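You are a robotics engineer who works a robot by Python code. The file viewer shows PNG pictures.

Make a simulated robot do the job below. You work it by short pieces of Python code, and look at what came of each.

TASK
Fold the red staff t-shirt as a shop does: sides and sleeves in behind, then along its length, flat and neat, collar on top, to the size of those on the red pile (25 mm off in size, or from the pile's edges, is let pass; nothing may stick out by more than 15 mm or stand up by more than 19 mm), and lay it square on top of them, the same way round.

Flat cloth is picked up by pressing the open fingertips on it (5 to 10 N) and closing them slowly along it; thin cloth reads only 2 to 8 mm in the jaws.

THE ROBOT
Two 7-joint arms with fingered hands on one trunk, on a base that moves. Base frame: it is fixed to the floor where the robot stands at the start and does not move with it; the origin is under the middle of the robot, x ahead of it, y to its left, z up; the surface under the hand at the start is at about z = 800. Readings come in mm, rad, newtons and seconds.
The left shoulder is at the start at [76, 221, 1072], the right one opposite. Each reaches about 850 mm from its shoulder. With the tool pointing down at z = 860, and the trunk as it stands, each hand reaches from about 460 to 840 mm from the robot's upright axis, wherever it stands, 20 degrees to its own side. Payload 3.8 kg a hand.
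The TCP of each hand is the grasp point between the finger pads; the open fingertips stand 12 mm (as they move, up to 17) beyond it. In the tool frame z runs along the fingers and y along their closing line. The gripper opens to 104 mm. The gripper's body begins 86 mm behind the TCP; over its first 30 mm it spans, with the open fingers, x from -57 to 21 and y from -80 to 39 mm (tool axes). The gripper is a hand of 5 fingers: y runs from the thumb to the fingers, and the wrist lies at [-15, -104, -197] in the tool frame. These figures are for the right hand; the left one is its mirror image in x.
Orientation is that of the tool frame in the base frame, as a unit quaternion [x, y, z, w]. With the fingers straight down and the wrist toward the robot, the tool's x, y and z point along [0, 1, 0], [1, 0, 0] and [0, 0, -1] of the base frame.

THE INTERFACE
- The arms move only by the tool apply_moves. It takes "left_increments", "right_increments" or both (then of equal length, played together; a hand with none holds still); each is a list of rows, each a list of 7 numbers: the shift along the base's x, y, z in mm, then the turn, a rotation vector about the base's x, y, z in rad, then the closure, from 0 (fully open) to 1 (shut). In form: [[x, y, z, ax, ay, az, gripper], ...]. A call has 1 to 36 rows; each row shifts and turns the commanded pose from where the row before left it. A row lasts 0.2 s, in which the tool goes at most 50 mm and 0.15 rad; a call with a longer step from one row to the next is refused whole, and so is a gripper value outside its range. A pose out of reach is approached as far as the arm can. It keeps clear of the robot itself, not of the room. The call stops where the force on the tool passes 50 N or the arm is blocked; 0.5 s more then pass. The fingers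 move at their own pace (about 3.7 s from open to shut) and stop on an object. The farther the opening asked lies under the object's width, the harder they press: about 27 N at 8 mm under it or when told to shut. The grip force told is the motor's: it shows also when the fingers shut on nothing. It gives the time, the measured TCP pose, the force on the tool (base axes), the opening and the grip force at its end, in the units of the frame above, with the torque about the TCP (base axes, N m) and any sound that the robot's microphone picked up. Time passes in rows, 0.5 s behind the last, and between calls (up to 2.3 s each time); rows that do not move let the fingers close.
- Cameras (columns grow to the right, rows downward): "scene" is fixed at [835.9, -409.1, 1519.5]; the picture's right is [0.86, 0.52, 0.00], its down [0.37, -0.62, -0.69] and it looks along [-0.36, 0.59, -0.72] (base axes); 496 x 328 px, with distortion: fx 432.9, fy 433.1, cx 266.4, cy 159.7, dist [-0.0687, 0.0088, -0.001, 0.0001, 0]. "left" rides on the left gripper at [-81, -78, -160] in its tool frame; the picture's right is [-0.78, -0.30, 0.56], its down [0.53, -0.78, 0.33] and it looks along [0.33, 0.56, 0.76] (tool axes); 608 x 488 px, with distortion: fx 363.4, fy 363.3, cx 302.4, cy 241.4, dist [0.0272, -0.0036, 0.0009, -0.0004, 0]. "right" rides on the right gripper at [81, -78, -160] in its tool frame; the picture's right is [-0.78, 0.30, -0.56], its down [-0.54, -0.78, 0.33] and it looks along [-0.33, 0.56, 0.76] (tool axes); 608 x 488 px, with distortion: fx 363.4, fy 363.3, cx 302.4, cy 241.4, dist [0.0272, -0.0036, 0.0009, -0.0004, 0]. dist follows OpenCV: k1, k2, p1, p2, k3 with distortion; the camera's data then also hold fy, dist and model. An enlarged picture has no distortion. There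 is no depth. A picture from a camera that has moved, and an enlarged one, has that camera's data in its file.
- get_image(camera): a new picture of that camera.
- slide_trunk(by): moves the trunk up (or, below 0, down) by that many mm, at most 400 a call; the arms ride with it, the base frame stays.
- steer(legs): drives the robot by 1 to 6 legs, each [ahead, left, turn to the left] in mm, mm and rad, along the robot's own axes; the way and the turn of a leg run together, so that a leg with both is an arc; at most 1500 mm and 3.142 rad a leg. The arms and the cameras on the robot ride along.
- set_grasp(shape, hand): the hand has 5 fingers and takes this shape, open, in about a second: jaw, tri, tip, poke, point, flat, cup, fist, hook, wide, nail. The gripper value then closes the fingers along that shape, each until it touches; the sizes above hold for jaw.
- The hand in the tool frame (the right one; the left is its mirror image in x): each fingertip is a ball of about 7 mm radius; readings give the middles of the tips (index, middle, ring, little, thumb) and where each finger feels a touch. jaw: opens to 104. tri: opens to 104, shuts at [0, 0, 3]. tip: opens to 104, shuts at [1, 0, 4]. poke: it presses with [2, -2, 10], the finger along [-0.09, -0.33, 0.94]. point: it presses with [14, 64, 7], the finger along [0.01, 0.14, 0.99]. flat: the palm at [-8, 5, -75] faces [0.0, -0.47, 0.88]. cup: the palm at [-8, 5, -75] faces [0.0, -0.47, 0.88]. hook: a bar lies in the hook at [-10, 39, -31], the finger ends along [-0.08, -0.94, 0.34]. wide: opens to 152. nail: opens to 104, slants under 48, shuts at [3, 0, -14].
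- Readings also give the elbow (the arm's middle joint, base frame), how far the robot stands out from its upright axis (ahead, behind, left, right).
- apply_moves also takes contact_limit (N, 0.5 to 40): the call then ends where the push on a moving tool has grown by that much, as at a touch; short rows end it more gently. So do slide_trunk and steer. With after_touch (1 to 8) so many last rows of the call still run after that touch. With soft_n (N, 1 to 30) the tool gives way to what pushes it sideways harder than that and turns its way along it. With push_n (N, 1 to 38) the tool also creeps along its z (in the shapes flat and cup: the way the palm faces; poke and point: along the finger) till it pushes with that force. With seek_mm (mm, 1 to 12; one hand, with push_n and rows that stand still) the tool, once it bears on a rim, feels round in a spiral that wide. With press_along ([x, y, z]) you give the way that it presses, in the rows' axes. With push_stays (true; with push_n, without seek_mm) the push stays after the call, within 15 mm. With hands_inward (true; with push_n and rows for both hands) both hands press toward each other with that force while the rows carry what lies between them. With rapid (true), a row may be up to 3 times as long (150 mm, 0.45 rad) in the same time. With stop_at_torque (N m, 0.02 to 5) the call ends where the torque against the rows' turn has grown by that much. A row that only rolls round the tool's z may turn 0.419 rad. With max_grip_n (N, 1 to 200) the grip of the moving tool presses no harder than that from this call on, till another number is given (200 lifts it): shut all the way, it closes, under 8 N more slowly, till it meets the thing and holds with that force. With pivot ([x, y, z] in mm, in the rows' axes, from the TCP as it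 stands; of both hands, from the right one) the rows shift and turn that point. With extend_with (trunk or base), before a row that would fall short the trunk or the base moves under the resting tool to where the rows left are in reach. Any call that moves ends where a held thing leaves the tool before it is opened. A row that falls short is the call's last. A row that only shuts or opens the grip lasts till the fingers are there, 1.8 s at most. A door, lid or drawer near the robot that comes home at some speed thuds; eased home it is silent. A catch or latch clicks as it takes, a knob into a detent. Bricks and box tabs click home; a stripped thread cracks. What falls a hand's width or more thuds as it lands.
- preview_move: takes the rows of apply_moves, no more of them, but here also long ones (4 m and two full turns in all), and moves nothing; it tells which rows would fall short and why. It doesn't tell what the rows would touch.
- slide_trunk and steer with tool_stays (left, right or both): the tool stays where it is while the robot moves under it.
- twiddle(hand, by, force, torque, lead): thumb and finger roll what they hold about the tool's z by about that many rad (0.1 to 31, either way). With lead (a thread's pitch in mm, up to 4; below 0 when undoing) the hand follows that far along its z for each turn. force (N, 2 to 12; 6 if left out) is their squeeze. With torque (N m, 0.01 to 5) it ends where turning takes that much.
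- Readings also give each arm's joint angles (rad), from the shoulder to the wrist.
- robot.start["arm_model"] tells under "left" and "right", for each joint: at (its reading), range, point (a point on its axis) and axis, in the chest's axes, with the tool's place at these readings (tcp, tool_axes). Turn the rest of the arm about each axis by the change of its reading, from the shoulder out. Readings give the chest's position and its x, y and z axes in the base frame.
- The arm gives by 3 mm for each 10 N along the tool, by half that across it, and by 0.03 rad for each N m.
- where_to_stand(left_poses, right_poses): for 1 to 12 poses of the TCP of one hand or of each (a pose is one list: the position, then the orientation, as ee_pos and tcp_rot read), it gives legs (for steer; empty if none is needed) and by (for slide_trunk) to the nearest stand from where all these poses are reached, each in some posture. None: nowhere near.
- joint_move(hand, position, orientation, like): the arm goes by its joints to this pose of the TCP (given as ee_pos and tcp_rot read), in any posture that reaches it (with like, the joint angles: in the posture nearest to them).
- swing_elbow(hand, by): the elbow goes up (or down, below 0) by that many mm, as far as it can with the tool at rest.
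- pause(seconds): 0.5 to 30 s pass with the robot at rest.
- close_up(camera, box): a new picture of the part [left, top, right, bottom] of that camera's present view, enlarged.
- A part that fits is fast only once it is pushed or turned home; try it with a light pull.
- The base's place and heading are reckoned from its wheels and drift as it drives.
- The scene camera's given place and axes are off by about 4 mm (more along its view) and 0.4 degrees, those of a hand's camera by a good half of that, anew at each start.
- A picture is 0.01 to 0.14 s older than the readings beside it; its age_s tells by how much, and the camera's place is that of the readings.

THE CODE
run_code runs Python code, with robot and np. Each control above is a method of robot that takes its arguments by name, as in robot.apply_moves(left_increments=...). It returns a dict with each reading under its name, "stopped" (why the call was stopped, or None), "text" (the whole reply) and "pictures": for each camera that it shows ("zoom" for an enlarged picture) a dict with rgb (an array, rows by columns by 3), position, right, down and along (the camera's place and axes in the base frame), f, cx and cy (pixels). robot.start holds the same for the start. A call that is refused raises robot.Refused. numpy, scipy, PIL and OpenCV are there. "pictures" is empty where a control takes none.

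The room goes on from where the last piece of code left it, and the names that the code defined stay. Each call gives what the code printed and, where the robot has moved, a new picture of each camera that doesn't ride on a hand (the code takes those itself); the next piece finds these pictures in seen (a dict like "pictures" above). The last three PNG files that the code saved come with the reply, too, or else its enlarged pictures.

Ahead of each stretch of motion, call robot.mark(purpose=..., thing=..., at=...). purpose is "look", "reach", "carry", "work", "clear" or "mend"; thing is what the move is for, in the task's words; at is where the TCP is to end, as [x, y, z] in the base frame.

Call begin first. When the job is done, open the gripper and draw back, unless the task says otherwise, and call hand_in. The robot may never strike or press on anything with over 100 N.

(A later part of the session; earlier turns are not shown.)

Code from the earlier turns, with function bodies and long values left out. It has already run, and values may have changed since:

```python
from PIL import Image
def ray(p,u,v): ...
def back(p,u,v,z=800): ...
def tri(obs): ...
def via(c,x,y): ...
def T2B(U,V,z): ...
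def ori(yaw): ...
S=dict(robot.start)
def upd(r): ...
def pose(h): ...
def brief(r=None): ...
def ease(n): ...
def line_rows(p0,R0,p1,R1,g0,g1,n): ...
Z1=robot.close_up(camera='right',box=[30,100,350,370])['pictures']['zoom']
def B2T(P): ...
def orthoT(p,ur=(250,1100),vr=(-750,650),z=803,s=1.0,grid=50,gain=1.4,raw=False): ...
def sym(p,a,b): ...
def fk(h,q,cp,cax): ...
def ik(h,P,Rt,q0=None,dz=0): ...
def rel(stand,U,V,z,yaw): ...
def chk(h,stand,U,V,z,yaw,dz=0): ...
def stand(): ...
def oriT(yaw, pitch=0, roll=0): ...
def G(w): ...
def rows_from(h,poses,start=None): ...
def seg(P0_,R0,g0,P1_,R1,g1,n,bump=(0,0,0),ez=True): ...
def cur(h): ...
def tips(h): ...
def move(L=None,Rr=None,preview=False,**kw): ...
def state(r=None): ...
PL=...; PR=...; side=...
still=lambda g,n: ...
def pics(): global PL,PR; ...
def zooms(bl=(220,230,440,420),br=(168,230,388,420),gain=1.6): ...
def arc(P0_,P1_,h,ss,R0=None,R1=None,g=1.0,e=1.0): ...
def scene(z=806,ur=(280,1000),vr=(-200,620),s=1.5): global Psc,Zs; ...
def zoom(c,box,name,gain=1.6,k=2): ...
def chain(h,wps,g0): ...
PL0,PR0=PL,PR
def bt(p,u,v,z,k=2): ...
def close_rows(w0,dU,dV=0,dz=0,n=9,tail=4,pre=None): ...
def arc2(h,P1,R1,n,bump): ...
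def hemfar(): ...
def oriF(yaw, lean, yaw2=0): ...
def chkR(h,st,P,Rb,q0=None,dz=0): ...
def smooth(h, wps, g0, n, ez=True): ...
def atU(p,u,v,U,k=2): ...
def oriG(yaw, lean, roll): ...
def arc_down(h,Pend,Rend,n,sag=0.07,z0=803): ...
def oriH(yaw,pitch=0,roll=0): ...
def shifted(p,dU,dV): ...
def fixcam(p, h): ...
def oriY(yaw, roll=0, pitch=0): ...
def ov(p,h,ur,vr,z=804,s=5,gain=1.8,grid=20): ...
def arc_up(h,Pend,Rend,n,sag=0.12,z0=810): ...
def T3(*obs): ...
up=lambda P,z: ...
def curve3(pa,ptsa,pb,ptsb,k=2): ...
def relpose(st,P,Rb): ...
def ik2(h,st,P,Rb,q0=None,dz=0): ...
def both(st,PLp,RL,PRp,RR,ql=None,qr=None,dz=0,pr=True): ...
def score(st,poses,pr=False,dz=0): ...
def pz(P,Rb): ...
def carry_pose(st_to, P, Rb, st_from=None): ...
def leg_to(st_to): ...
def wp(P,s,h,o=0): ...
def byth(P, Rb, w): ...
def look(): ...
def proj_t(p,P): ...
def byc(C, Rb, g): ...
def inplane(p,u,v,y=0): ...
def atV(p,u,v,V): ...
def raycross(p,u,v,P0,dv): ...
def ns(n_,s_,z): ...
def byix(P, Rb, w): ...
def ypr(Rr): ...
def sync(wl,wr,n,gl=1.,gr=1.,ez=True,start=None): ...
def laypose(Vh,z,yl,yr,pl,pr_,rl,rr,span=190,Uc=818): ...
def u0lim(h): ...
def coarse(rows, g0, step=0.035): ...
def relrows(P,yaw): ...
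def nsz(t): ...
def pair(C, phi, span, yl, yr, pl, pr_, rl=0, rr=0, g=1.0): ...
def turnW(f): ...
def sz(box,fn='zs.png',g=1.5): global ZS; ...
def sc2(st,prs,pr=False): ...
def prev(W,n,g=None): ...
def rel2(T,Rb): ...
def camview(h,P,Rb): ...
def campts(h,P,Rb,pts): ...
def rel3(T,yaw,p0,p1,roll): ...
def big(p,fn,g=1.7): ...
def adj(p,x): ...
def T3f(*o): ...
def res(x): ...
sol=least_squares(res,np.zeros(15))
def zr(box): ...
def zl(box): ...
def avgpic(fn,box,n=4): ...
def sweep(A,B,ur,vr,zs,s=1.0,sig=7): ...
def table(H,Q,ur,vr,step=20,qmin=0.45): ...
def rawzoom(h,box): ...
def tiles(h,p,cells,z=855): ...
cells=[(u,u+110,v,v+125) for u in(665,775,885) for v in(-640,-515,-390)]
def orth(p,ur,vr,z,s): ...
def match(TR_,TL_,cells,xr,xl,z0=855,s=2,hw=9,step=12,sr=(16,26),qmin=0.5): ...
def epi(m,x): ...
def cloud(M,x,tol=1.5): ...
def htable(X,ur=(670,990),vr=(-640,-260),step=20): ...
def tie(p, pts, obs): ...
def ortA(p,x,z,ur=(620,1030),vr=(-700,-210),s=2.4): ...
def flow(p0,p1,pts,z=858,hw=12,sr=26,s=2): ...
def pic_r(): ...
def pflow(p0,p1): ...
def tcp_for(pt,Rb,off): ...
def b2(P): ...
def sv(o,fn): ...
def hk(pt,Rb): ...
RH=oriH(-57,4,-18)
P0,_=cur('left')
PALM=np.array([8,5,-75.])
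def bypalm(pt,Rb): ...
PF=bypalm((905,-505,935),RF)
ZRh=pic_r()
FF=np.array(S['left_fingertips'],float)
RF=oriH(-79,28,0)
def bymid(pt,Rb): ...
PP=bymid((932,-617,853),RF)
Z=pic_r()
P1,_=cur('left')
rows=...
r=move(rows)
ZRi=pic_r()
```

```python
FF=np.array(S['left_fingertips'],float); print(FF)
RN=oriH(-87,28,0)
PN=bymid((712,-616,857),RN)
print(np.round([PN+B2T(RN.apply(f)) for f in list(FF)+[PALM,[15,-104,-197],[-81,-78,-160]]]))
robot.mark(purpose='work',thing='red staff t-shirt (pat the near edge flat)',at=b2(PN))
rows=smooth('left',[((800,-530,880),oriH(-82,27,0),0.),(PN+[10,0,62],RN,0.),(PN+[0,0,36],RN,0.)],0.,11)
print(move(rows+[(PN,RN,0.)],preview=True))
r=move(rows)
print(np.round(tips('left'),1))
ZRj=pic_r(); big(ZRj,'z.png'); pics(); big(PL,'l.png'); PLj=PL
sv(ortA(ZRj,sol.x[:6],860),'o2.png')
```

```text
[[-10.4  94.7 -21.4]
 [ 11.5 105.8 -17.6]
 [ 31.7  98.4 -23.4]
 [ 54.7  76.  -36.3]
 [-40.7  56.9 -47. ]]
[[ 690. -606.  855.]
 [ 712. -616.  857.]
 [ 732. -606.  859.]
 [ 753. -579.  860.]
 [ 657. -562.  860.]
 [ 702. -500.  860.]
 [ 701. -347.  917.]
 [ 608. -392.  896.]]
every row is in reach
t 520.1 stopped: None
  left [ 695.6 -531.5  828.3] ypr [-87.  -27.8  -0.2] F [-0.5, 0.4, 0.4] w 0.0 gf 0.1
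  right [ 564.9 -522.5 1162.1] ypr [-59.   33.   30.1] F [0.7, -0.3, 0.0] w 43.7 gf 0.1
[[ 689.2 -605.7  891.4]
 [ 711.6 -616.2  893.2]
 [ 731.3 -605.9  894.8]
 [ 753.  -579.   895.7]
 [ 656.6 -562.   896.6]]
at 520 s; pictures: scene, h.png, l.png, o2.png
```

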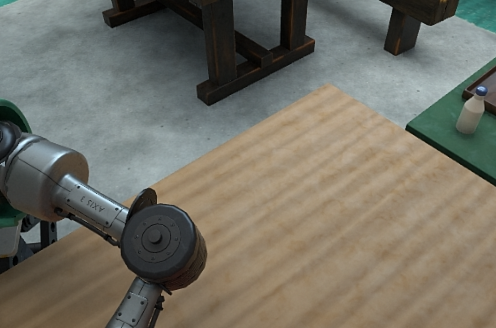

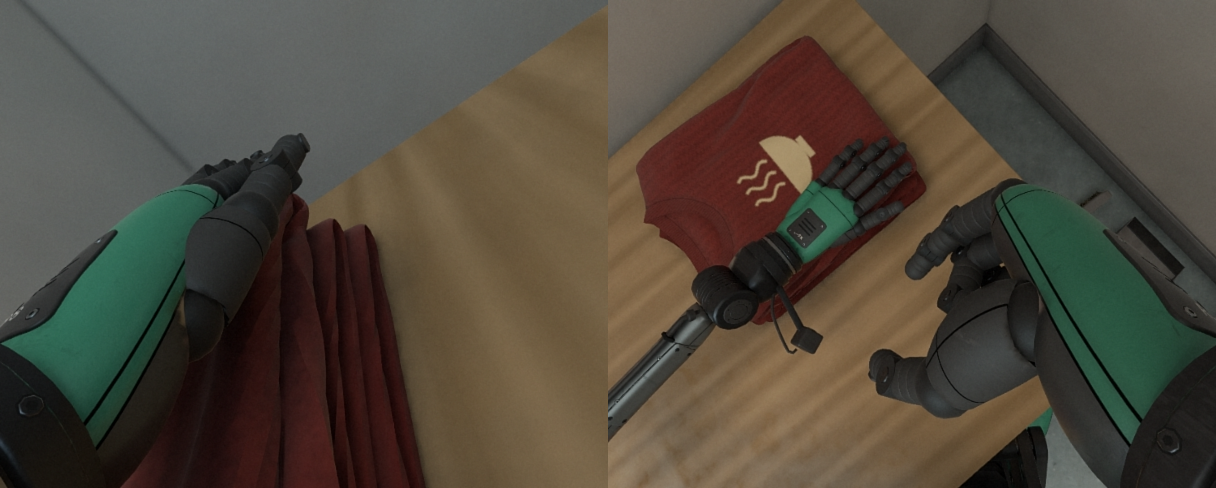

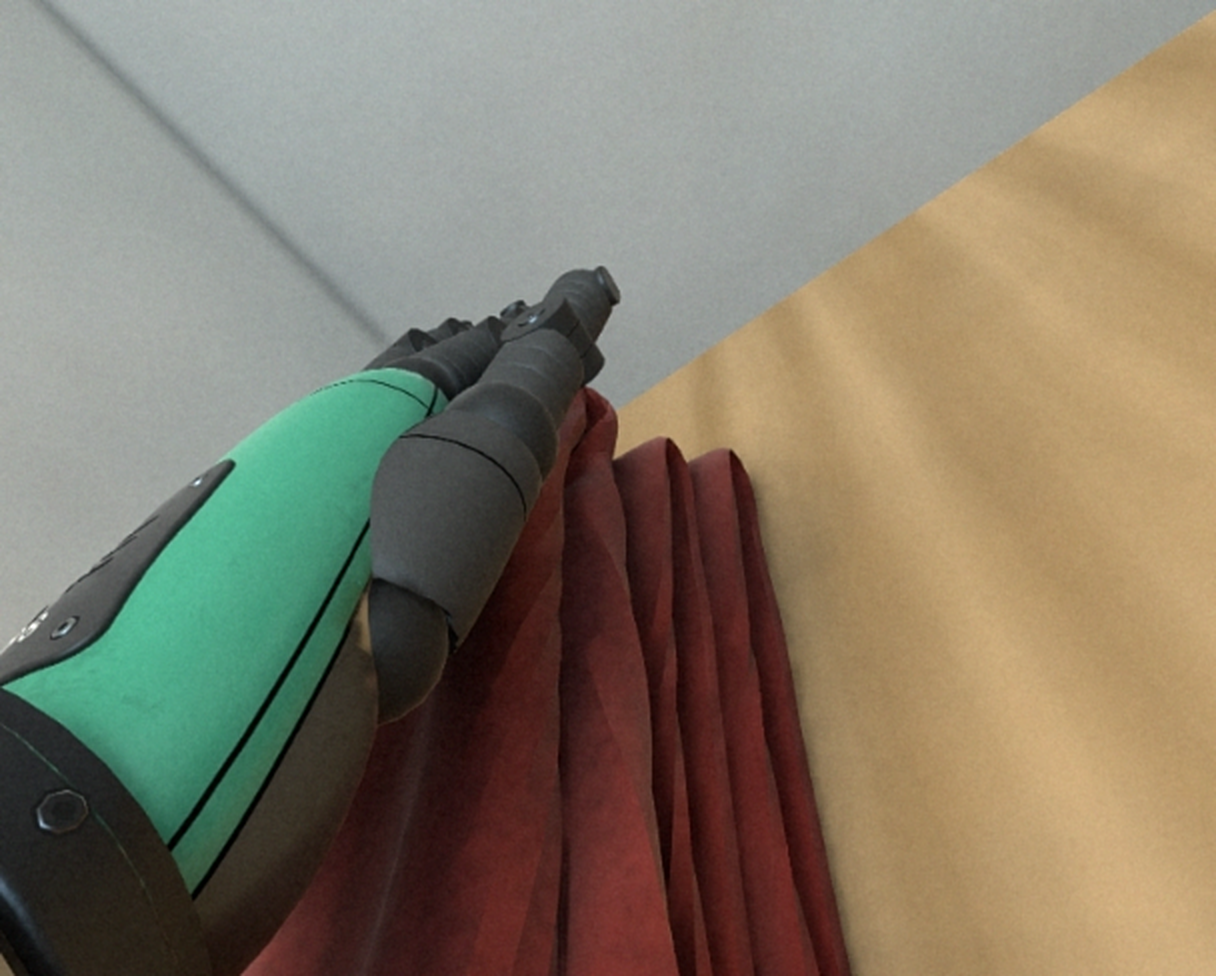

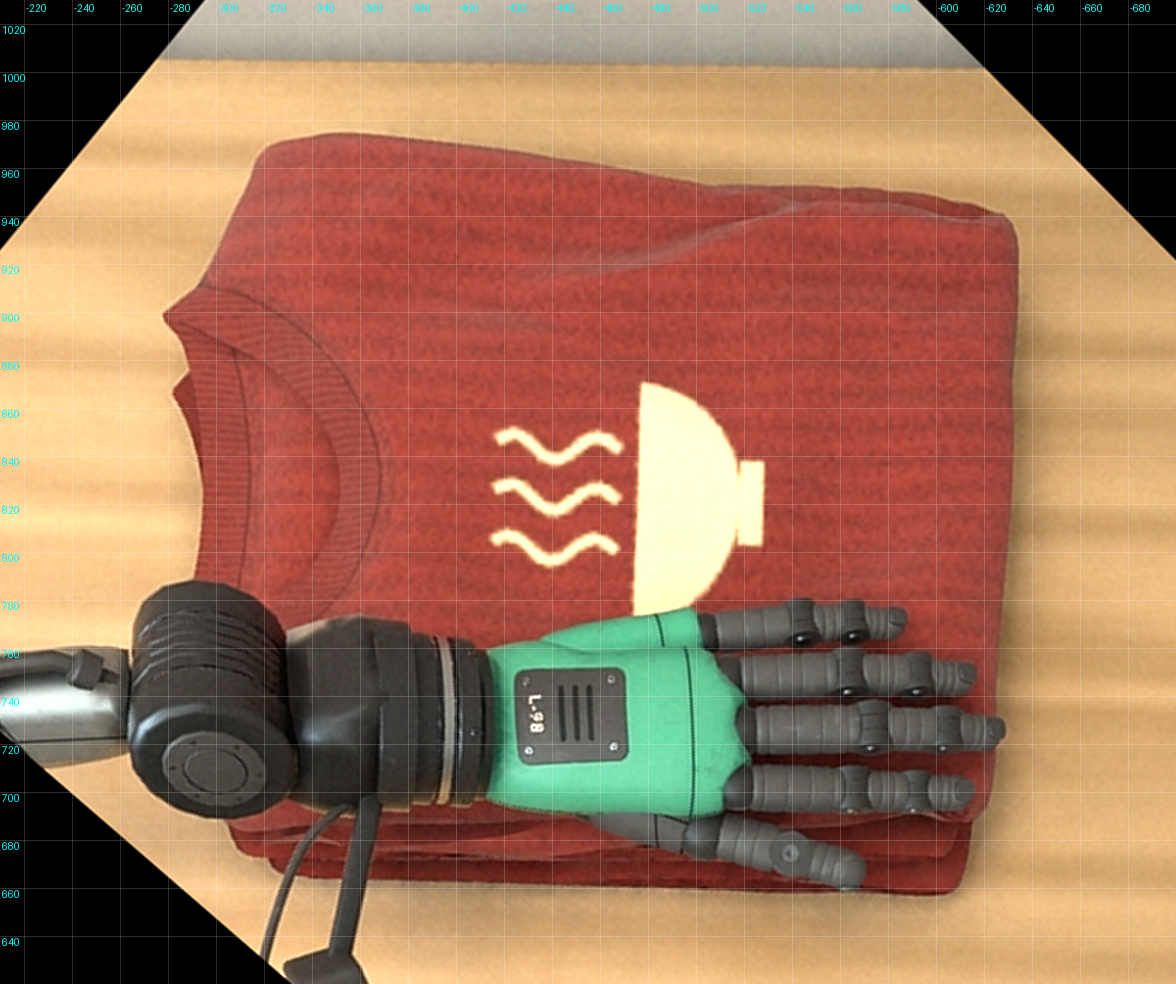

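```python
PN=PN+[2,2,0]
r=move([(PN+[0,0,z],RN,0.) for z in (28,21,15,10,6,3,0)],contact_limit=6.)
r=upd(robot.apply_moves(left_increments=[[0,0,0,0,0,0,0.]]*6,push_n=8)); state(r); print(np.round(tips('left'),1), r.get('left_touch'))
P1,_=cur('left')
robot.mark(purpose='clear',thing='red staff t-shirt',at=b2((715,-205,1176)))
rows=[(P1+[0,0,z],RN,0.) for z in (4,11,22,38)]
rows+=smooth((rows[-1][0],RN),[(P1+[0,25,100],oriH(-87,26,1),0.),((708,-370,1040),oriH(-88,14,12),0.),((715,-205,1176),oriH(-90,1,25),0.)],0.,17)
print(move(rows,preview=True))
r=move(rows)
ZRk=pic_r(); big(ZRk,'z.png'); pics(); big(PL,'l.png')
sv(ortA(ZRk,sol.x[:6],858),'o2.png')
```

```text
t 522.3 stopped: None
  left [ 698.7 -529.4  791.7] ypr [-87.  -27.9   0.1] F [-0.5, 0.2, 1.6] w 0.0 gf 0.0
  right [ 564.8 -522.4 1162.2] ypr [-59.   33.   30.1] F [0.8, -0.4, -0.1] w 43.7 gf 0.0
t 524.1 stopped: None
  left [ 699.4 -529.   785.2] ypr [-86.9 -28.    0.2] F [-0.8, 0.5, 5.1] w 95.9 gf 0.0
  right [ 564.2 -522.3 1162.4] ypr [-59.   33.   30.1] F [0.6, -0.5, -0.1] w 43.7 gf 0.1
[[ 690.8 -603.   859.3]
 [ 714.7 -612.8  852.3]
 [ 735.1 -603.   852.1]
 [ 756.4 -575.3  853.2]
 [ 660.4 -559.9  853.7]] None
every row is in reach
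t 528.9 stopped: None
  left [ 713.8 -204.7 1173.5] ypr [-89.9  -1.3  24.8] F [0.3, 0.0, 0.8] w 95.9 gf 0.1
  right [ 564.8 -522.3 1162.3] ypr [-59.   33.   30.1] F [0.7, -0.2, 0.0] w 43.7 gf 0.0
at 529 s; pictures: scene, h.png, l.png, o2.png
```

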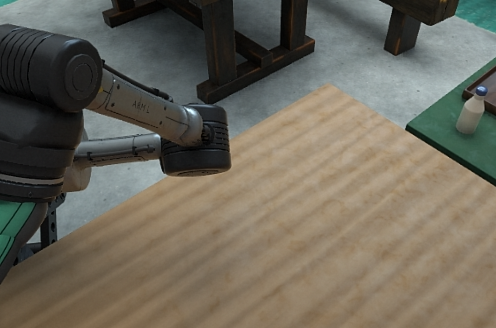

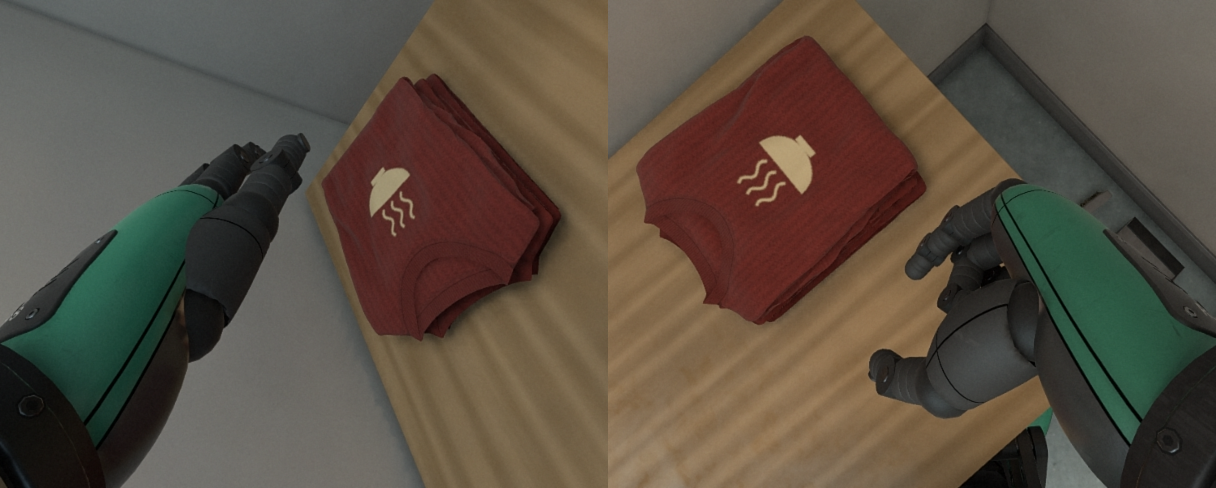

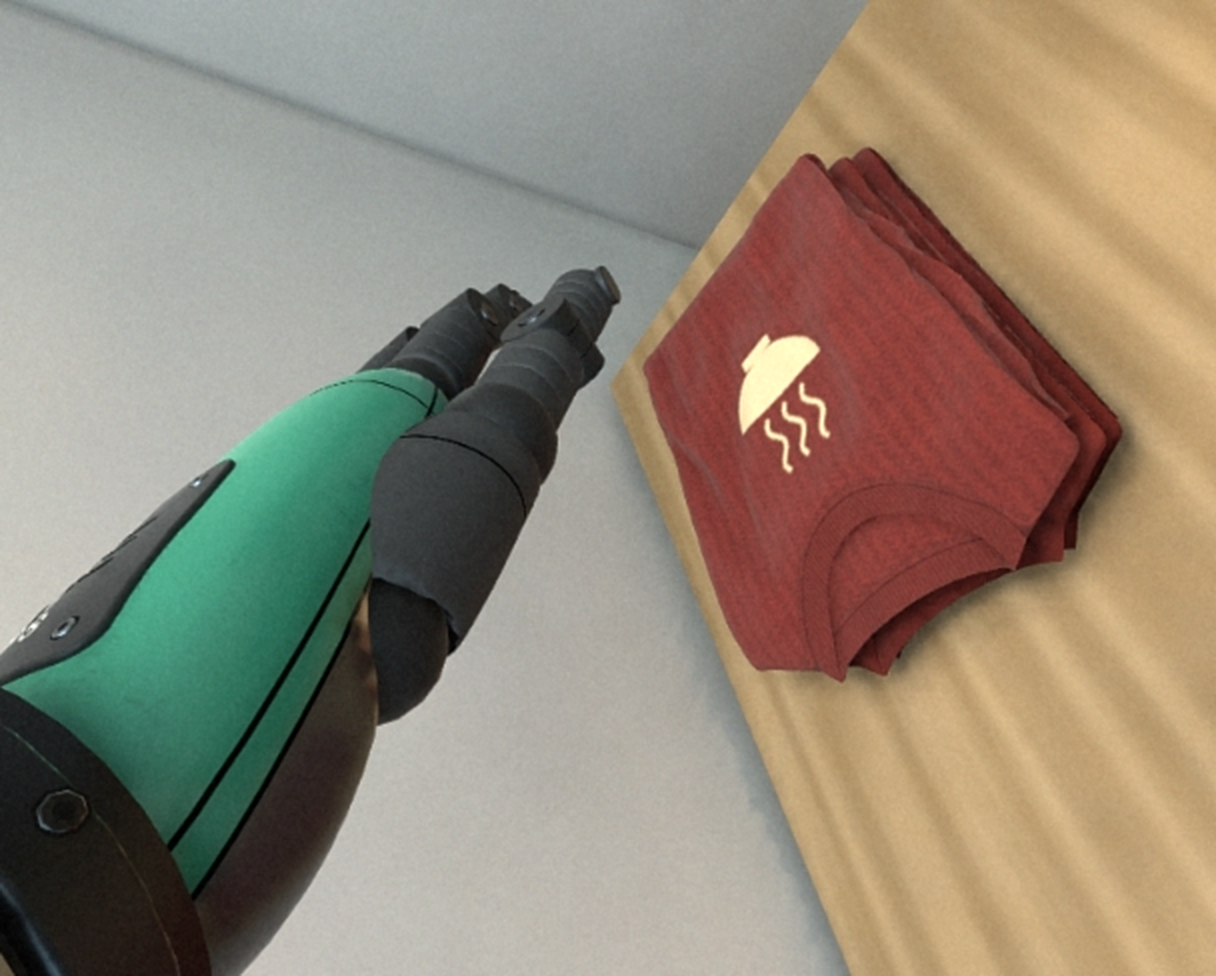

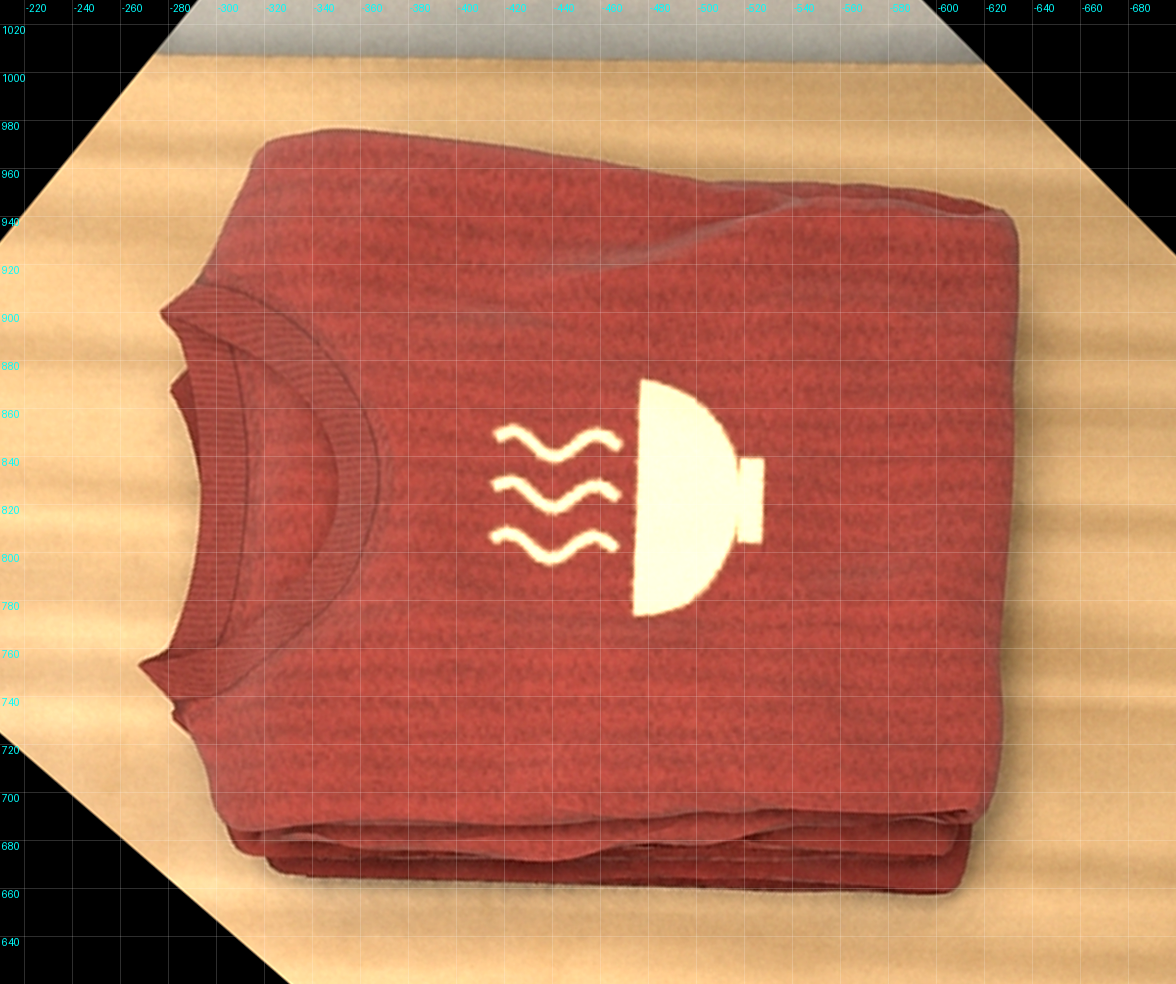

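```python
print(cells); print(np.round(sol.x,2))
TR_=tiles('right',fixcam(PR,'right'),cells); TL_=tiles('left',adj(fixcam(PL,'left'),sol.x[6:12]),cells)
M=match(TR_,TL_,cells,sol.x[:6],sol.x[6:12],hw=7,step=8,qmin=0.55)
C=cloud(M,sol.x); htable(C)
```

```text
[(665, 775, -640, -515), (665, 775, -515, -390), (665, 775, -390, -265), (775, 885, -640, -515), (775, 885, -515, -390), (775, 885, -390, -265), (885, 995, -640, -515), (885, 995, -515, -390), (885, 995, -390, -265)]
[ 0.32  0.3  -0.31  2.23 -0.56 -0.44  1.5  -0.08  0.05 -2.23  0.56  0.19
  2.46 -6.51 -0.86]
     -270 -290 -310 -330 -350 -370 -390 -410 -430 -450 -470 -490 -510 -530 -550 -570 -590 -610 -630
 980    .    .    .    .    .    .    .    .    .    .    .    .    .    .    .    .    .    .    .
 960    .    .  849  858  861  863  864  865  865    .    .    .    .    .    .    .    .    .    .
 940    .    .  851  861  861  863  864  863  864  864  860  862  864  863  870    .    .    .    .
 920    .  846  849  858  860  858  855  854  856  858  862  867  868  871  863  863  863  862    .
 900    .  843  849  854  858  858  855  853  854  860  859  854  860  863  863  861  861  862  856
 880    .  841  842  852  857  860  859  858  858  856  854  854  855  860  860  858  860  862    .
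 860    .  841  842  848  853  859  859  857  856  856  856    .  853  854  857  858  859  860    .
 840    .  841  842  847  849  859  858  856    .    .    .    .    .  854  853  851  853  858    .
 820    .  841  842  847    .  856  859  856    .    .    .    .    .  855  855  849  851  857    .
 800    .  841  845  847  849  860  860  856  854    .    .    .    .  854  851  851  852  859    .
 780    .  840  843  852  853  861  862  862  855  855  855    .  854  854  857  859  862  861    .
 760    .  846  849  853  858  861  863  864  864  863  863  862  860  856  857  857  861  862    .
 740    .  845  852  858  858  857  859  860  859  860  862  863  863  861  861  858  858  858    .
 720    .  848  852  860  861  857  855  855  857  860  862  863  864  865  864  863  859  858    .
 700    .    .  855  860  862  860  858  858  860  861  863  867  868  869  867  863  861  860    .
 680    .    .  848  851  848  858  850  842  844  846  846  842  846  843  846  848  843    .    .
median 858.0 pct [841.5 854.4 861.3 865.2 869.9]
at 529 s; pictures: 1047_zoom.png, 1048_zoom.png, 1049_zoom.png
```

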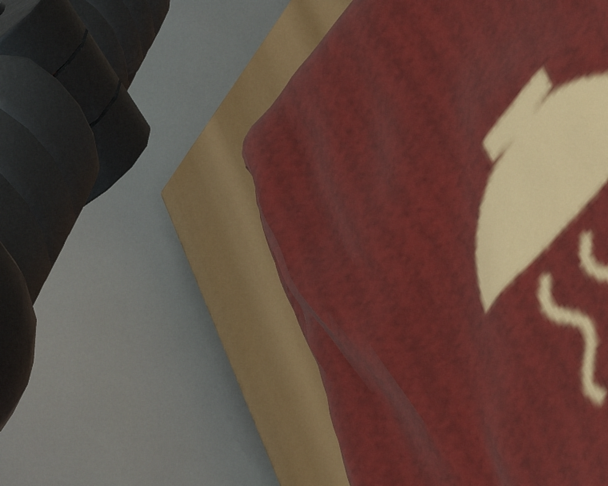

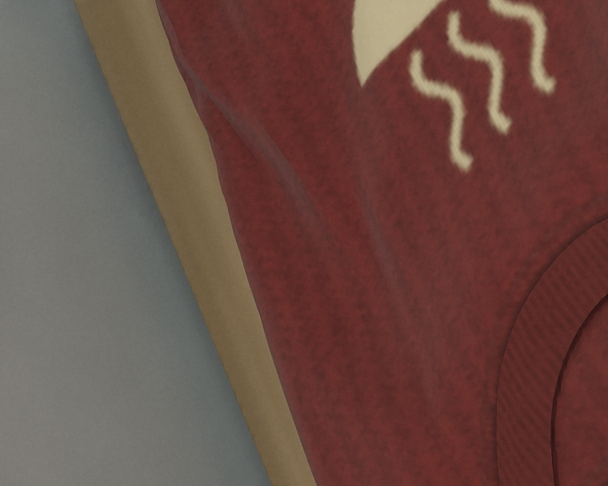

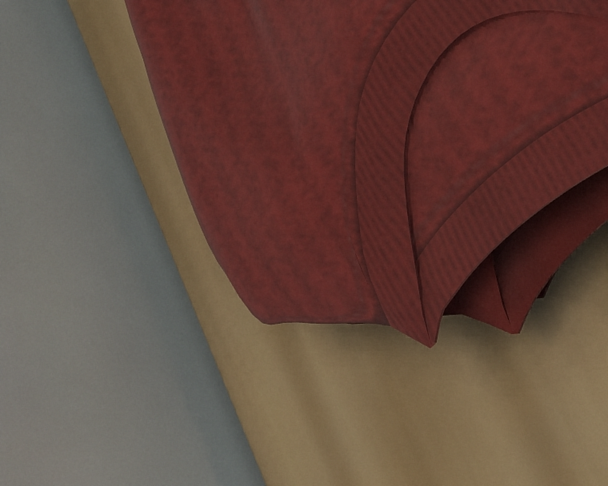

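```python
out=[]
for k,v in list(globals().items()):
    if isinstance(v,dict) and 'rgb' in v and 'position' in v:
        try:
            uv=np.array([proj_t(v,[u,w,836]) for u in(675,958) for w in(-265,-622)]).reshape(4,2); H,W=v['rgb'].shape[:2]
            ins=sum((0<=a<W and 0<=b<H) for a,b in uv)
            front=(T2B(815,-440,836)-np.array(v['position']))@np.array(v['along'])>0
            if ins>=2 and front: out.append((k,np.round(B2T(v['position'])).tolist(),round(v['f']),ins))
        except Exception as e: pass
for o in out: print(o)
```

```text
('p', [572.0, -557.0, 1354.0], 531, np.int64(4))
('Z1', [642.0, -240.0, 1260.0], 657, np.int64(3))
('a', [635.0, -184.0, 975.0], 592, np.int64(2))
('PL', [574.0, -124.0, 1283.0], 363, np.int64(4))
('PR', [572.0, -556.0, 1354.0], 363, np.int64(4))
('PR0', [582.0, -40.0, 1059.0], 363, np.int64(3))
('ZL1', [575.0, -126.0, 1286.0], 612, np.int64(3))
('ZR1', [572.0, -556.0, 1354.0], 573, np.int64(3))
('ZR2', [572.0, -556.0, 1354.0], 531, np.int64(4))
('ZRf', [572.0, -557.0, 1354.0], 531, np.int64(4))
('ZRa', [572.0, -556.0, 1355.0], 531, np.int64(4))
('B', [572.0, -126.0, 1286.0], 612, np.int64(3))
('Rb_', [572.0, -556.0, 1354.0], 573, np.int64(3))
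('Lb_', [575.0, -126.0, 1286.0], 612, np.int64(3))
('CRc', [575.0, -556.0, 1354.0], 573, np.int64(3))
('CLc', [572.0, -126.0, 1286.0], 612, np.int64(3))
('PRold', [572.0, -556.0, 1354.0], 363, np.int64(4))
('ZRb', [572.0, -556.0, 1354.0], 531, np.int64(4))
('ZRc', [572.0, -556.0, 1354.0], 531, np.int64(4))
('Z', [572.0, -556.0, 1354.0], 531, np.int64(4))
('ZRd', [572.0, -556.0, 1354.0], 531, np.int64(4))
('PLd', [647.0, -158.0, 1022.0], 363, np.int64(4))
('ZRe', [572.0, -556.0, 1354.0], 531, np.int64(4))
('ZRg', [572.0, -556.0, 1354.0], 531, np.int64(4))
('ZRh', [572.0, -556.0, 1354.0], 531, np.int64(4))
('ZRi', [572.0, -556.0, 1354.0], 531, np.int64(4))
('ZRj', [572.0, -556.0, 1354.0], 531, np.int64(4))
('PLj', [608.0, -393.0, 933.0], 363, np.int64(2))
('ZRk', [572.0, -556.0, 1354.0], 531, np.int64(4))
at 529 s; pictures: none, as the robot has not moved
```

```python
import os,glob
fs=sorted(glob.glob('*.png')); print(len(fs)); print(fs[:8],fs[-60:])
f=[x for x in fs if x.endswith('_left.png')][-1]; print(f,Image.open(f).info)
for k in ('Z1','a','PR0'):
    v=globals()[k]; print(k,v['rgb'].shape)
side(Z1['rgb'],PR0['rgb']).save('h.png')
```

```text
23
['h.png', 'l.png', 'left.png', 'o.png', 'o1.png', 'o2.png', 'o3.png', 'o_left.png'] ['h.png', 'l.png', 'left.png', 'o.png', 'o1.png', 'o2.png', 'o3.png', 'o_left.png', 'o_right.png', 'o_scene.png', 'p.png', 'r.png', 'right.png', 's.png', 'scene.png', 'z.png', 'z0.png', 'z1.png', 'z2.png', 'z3.png', 'zl.png', 'zr.png', 'zs.png']
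o_left.png {}
Z1 (486, 608, 3)
a (486, 608, 3)
PR0 (488, 608, 3)
at 529 s; pictures: h.png
```

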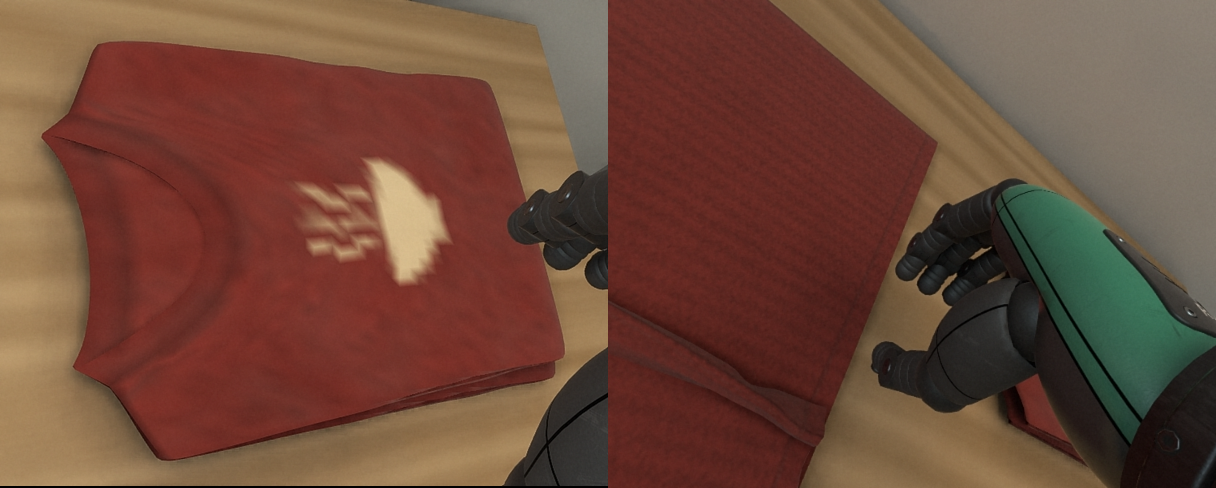

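```python
sv(orthoT(Z1,ur=(630,1000),vr=(-680,-220),z=832,s=2.6,grid=20,gain=1.7),'o1.png')
def outline(p,z,ur,vr,s=2.):
    im=orthoT(p,ur=ur,vr=vr,z=z,s=s,raw=True,gain=1.).astype(float)
    m=(im[...,0]>1.9*im[...,1])&(im[...,0]>20)
    from scipy import ndimage as ni
    m=ni.binary_fill_holes(ni.binary_closing(m,iterations=2)); l,n=ni.label(m); m=l==(np.argmax(np.bincount(l.ravel())[1:])+1)
    return m,(lambda i:ur[1]-i/s),(lambda j:vr[1]-j/s)
m,fu,fv=outline(Z1,832,(630,1000),(-680,-220))
for v in range(-300,-640,-30):
    j=int((-220-v)*2); i=np.where(m[:,j])[0]
    if len(i): print(v,fu(i[0]),fu(i[-1]),fu(i[0])-fu(i[-1]))
```

```text
-300 935.0 670.0 265.0
-330 940.0 663.5 276.5
-360 940.5 663.5 277.0
-390 941.5 663.5 278.0
-420 941.0 663.5 277.5
-450 939.0 664.5 274.5
-480 940.5 664.5 276.0
-510 938.5 663.5 275.0
-540 942.0 664.0 278.0
-570 944.0 663.5 280.5
-600 941.5 675.0 266.5
at 529 s; pictures: o1.png
```

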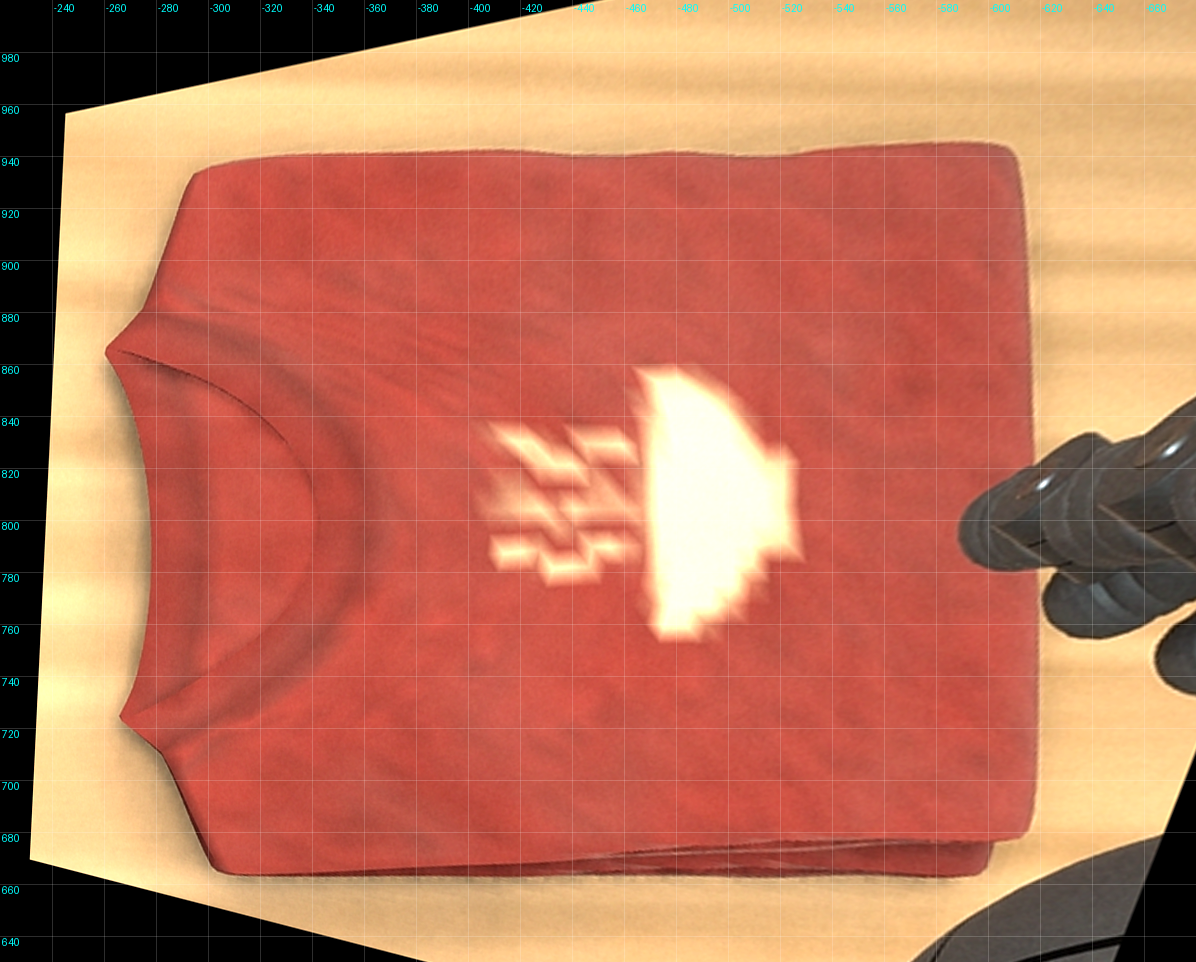

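```python
cr=adj(fixcam(PR,'right'),sol.x[:6]); cl=adj(fixcam(PL,'left'),sol.x[6:12])
def boxfor(c,pts,m=6):
    uv=np.array([proj_t(c,p) for p in pts]).reshape(-1,2); lo=uv.min(0)-m; hi=uv.max(0)+m
    return [int(lo[0]),int(lo[1]),int(hi[0]),int(hi[1])]
pts=[(665,-285,820),(710,-285,865),(665,-480,820),(710,-480,865)]
NR=zr(boxfor(cr,pts)); NL=zl(boxfor(cl,pts))
big(NR,'zr.png',2.0); big(NL,'zl.png',2.0)
big(PLj,'l.png',2.0)
```

```text
at 529 s; pictures: zr.png, zl.png, l.png
```

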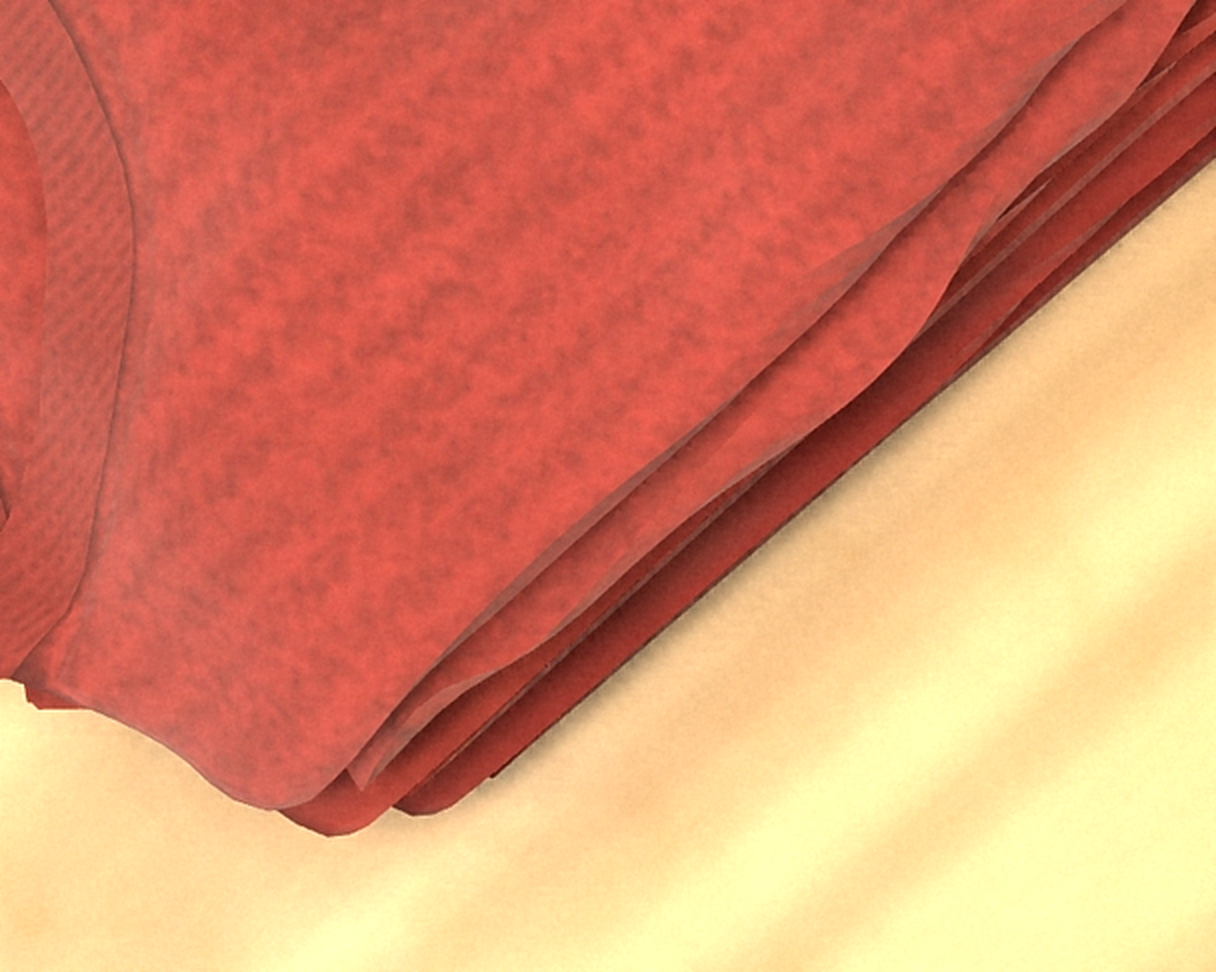

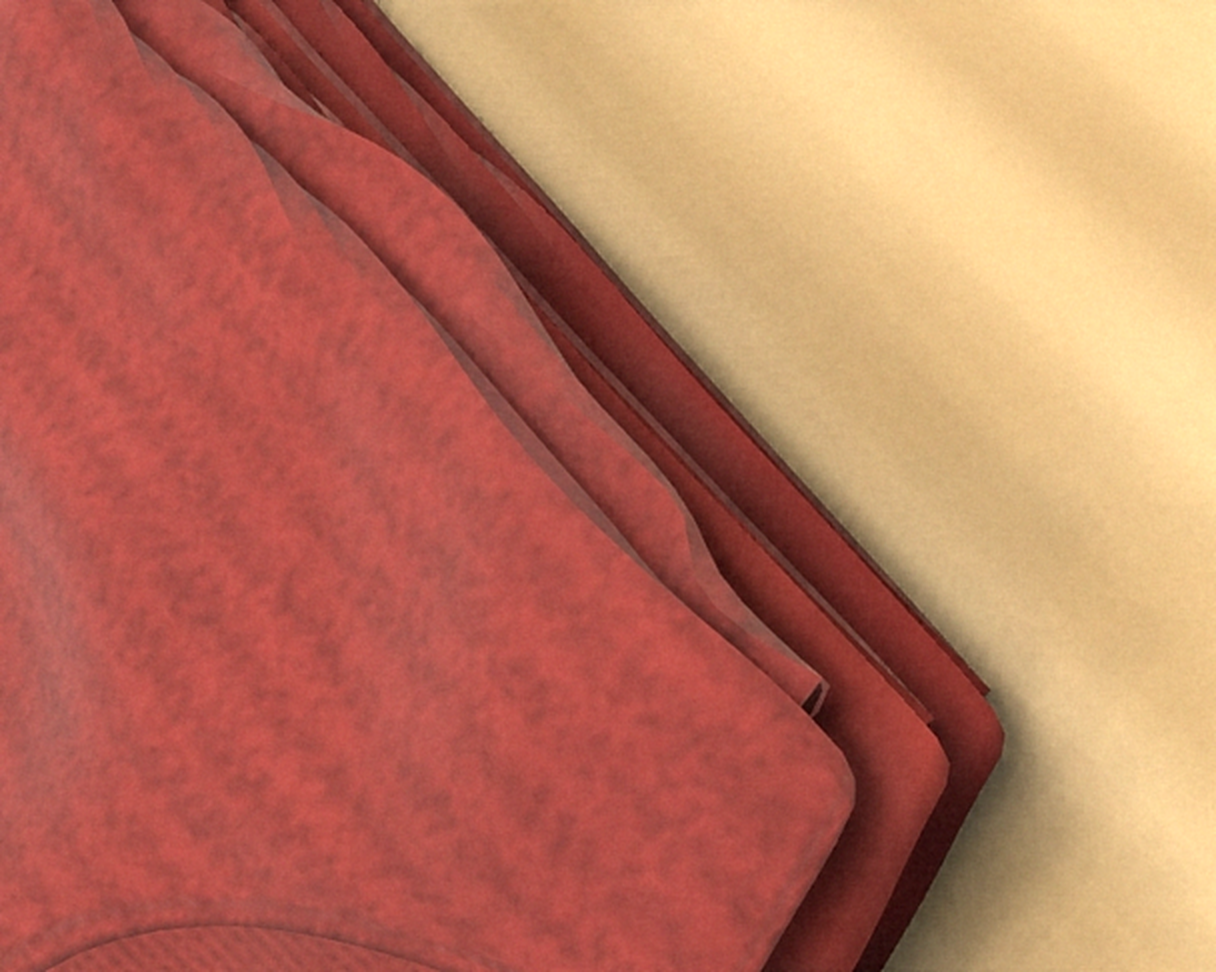

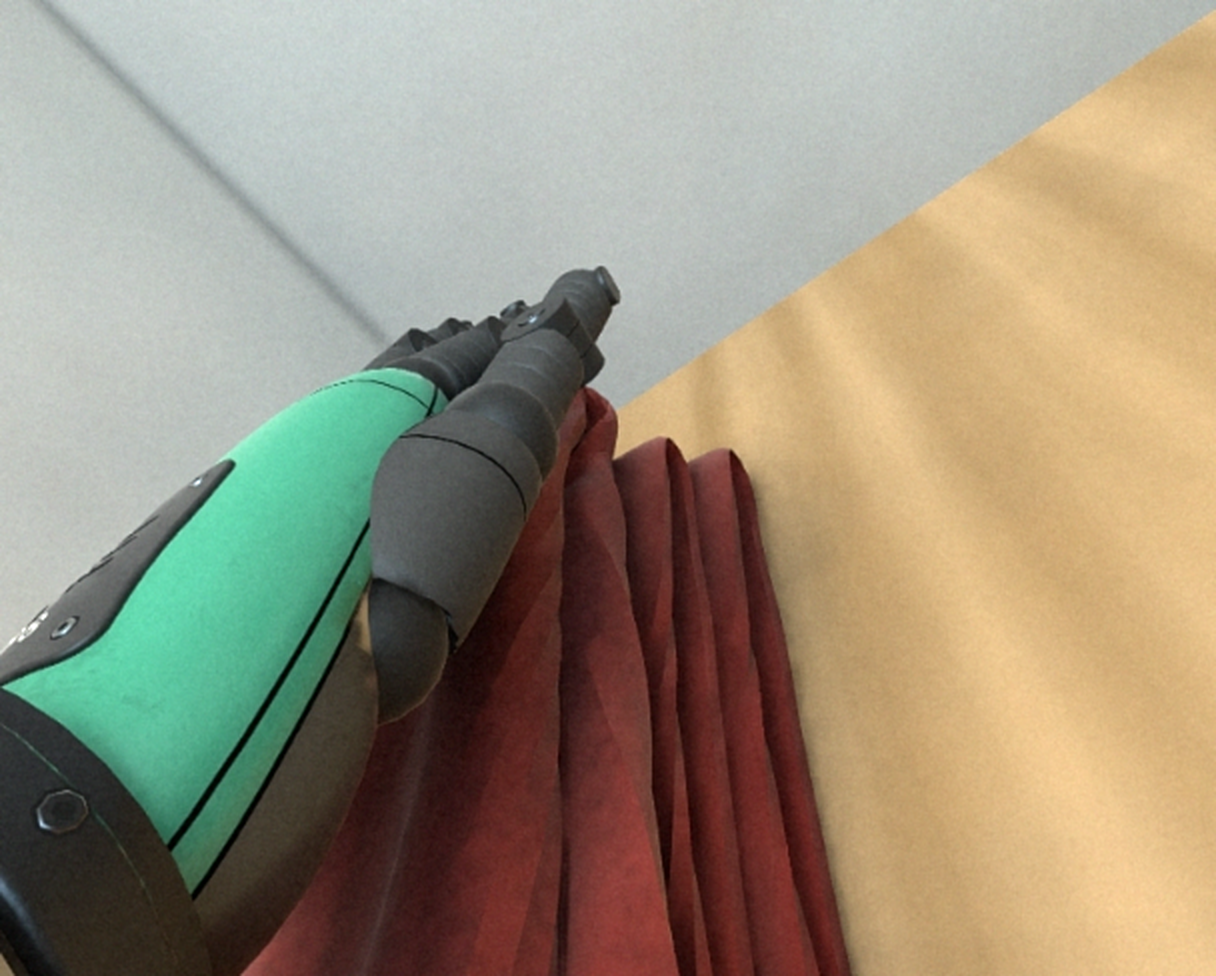

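```python
robot.mark(purpose='reach',thing='far shoulder edge of the red staff t-shirt',at=b2((915,-352,880)))
r=upd(robot.set_grasp(shape='wide',hand='left')); FW=np.array(S['left_fingertips'],float); print(FW,S['left_grip_width'])
def bymw(pt,Rb): return np.array(pt,float)-B2T(Rb.apply(FW[1]))
for yaw,pitch,roll in [(-6,-10,0),(-6,-12,-5),(-10,-12,-5)]:
    Rb=oriH(yaw,pitch,roll); P=bymw((990,-353,850),Rb)
    pts=np.array([P+B2T(Rb.apply(f)) for f in list(FW)+[[-81,-78,-160],[15,-104,-197]]])
    s=ik2('left',stand(),P,Rb,q0=np.array(S['left_joint angles']))
    print(yaw,pitch,roll,np.round(P),'e %.1f m %.2f j%d'%(s['e'],s['m'],s['j']),np.round(pts).astype(int).tolist())
    print(move([((850,-290,1020),oriH(-45,-5,10),0.),(P+[0,0,60],Rb,0.),(P,Rb,0.),(P+[-25,0,0],Rb,0.)],preview=True)[:400])
```

```text
[[ -5.8  81.7 -14.3]
 [ 11.2  84.4 -13.2]
 [ 28.1  84.4 -16.8]
 [ 47.1  76.4 -36.3]
 [-12.2 -73.   -8.2]] 127.4
-6 -10 0 [ 904. -355.  852.] e 0.0 m 0.59 j6 [[986, -370, 852], [990, -353, 850], [992, -336, 854], [990, -317, 874], [833, -360, 872], [847, -431, 1023], [838, -333, 1064]]
every row is in reach
-6 -12 -5 [ 904. -356.  856.] e 0.0 m 0.64 j6 [[986, -370, 853], [990, -353, 850], [992, -336, 852], [990, -315, 871], [834, -360, 880], [856, -418, 1035], [847, -318, 1068]]
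every row is in reach
-10 -12 -5 [ 904. -350.  856.] e 0.0 m 0.65 j6 [[985, -369, 853], [990, -353, 850], [993, -336, 852], [993, -315, 871], [834, -350, 880], [851, -409, 1035], [849, -308, 1068]]
every row is in reach
at 530 s; pictures: scene
```

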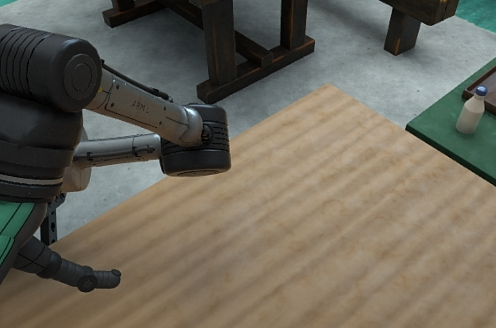

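```python
RW=oriH(-6,-12,-5); PW=bymw((992,-353,850),RW)
rows=smooth('left',[((800,-260,1080),oriH(-55,-4,13),0.),((885,-335,965),oriH(-16,-10,-1),0.),(PW+[3,0,50],RW,0.)],0.,19)
print(move(rows,preview=True))
r=move(rows); print(np.round(tips('left'),1))
ZRl=pic_r(); big(ZRl,'z.png'); pics(); big(PL,'l.png'); PLl=PL
sv(orthoT(fixcam(PL,'left'),ur=(850,1030),vr=(-640,-230),z=856,s=2.9,grid=20,gain=1.9),'o1.png')
```

```text
every row is in reach
t 534.3 stopped: None
  left [ 909.6 -356.7  905.7] ypr [-6.1 12.2 -5. ] F [-0.6, 0.4, 0.6] w 151.7 gf 0.0
  right [ 565.2 -522.5 1162.2] ypr [-59.   33.   30.1] F [0.7, -0.5, -0.3] w 43.7 gf 0.0
[[ 991.6 -370.1  902.9]
 [ 994.7 -353.7  900. ]
 [ 997.3 -337.4  902.5]
 [ 995.1 -318.3  920.9]
 [ 830.6 -347.2  937.1]]
at 534 s; pictures: scene, h.png, l.png, o1.png
```

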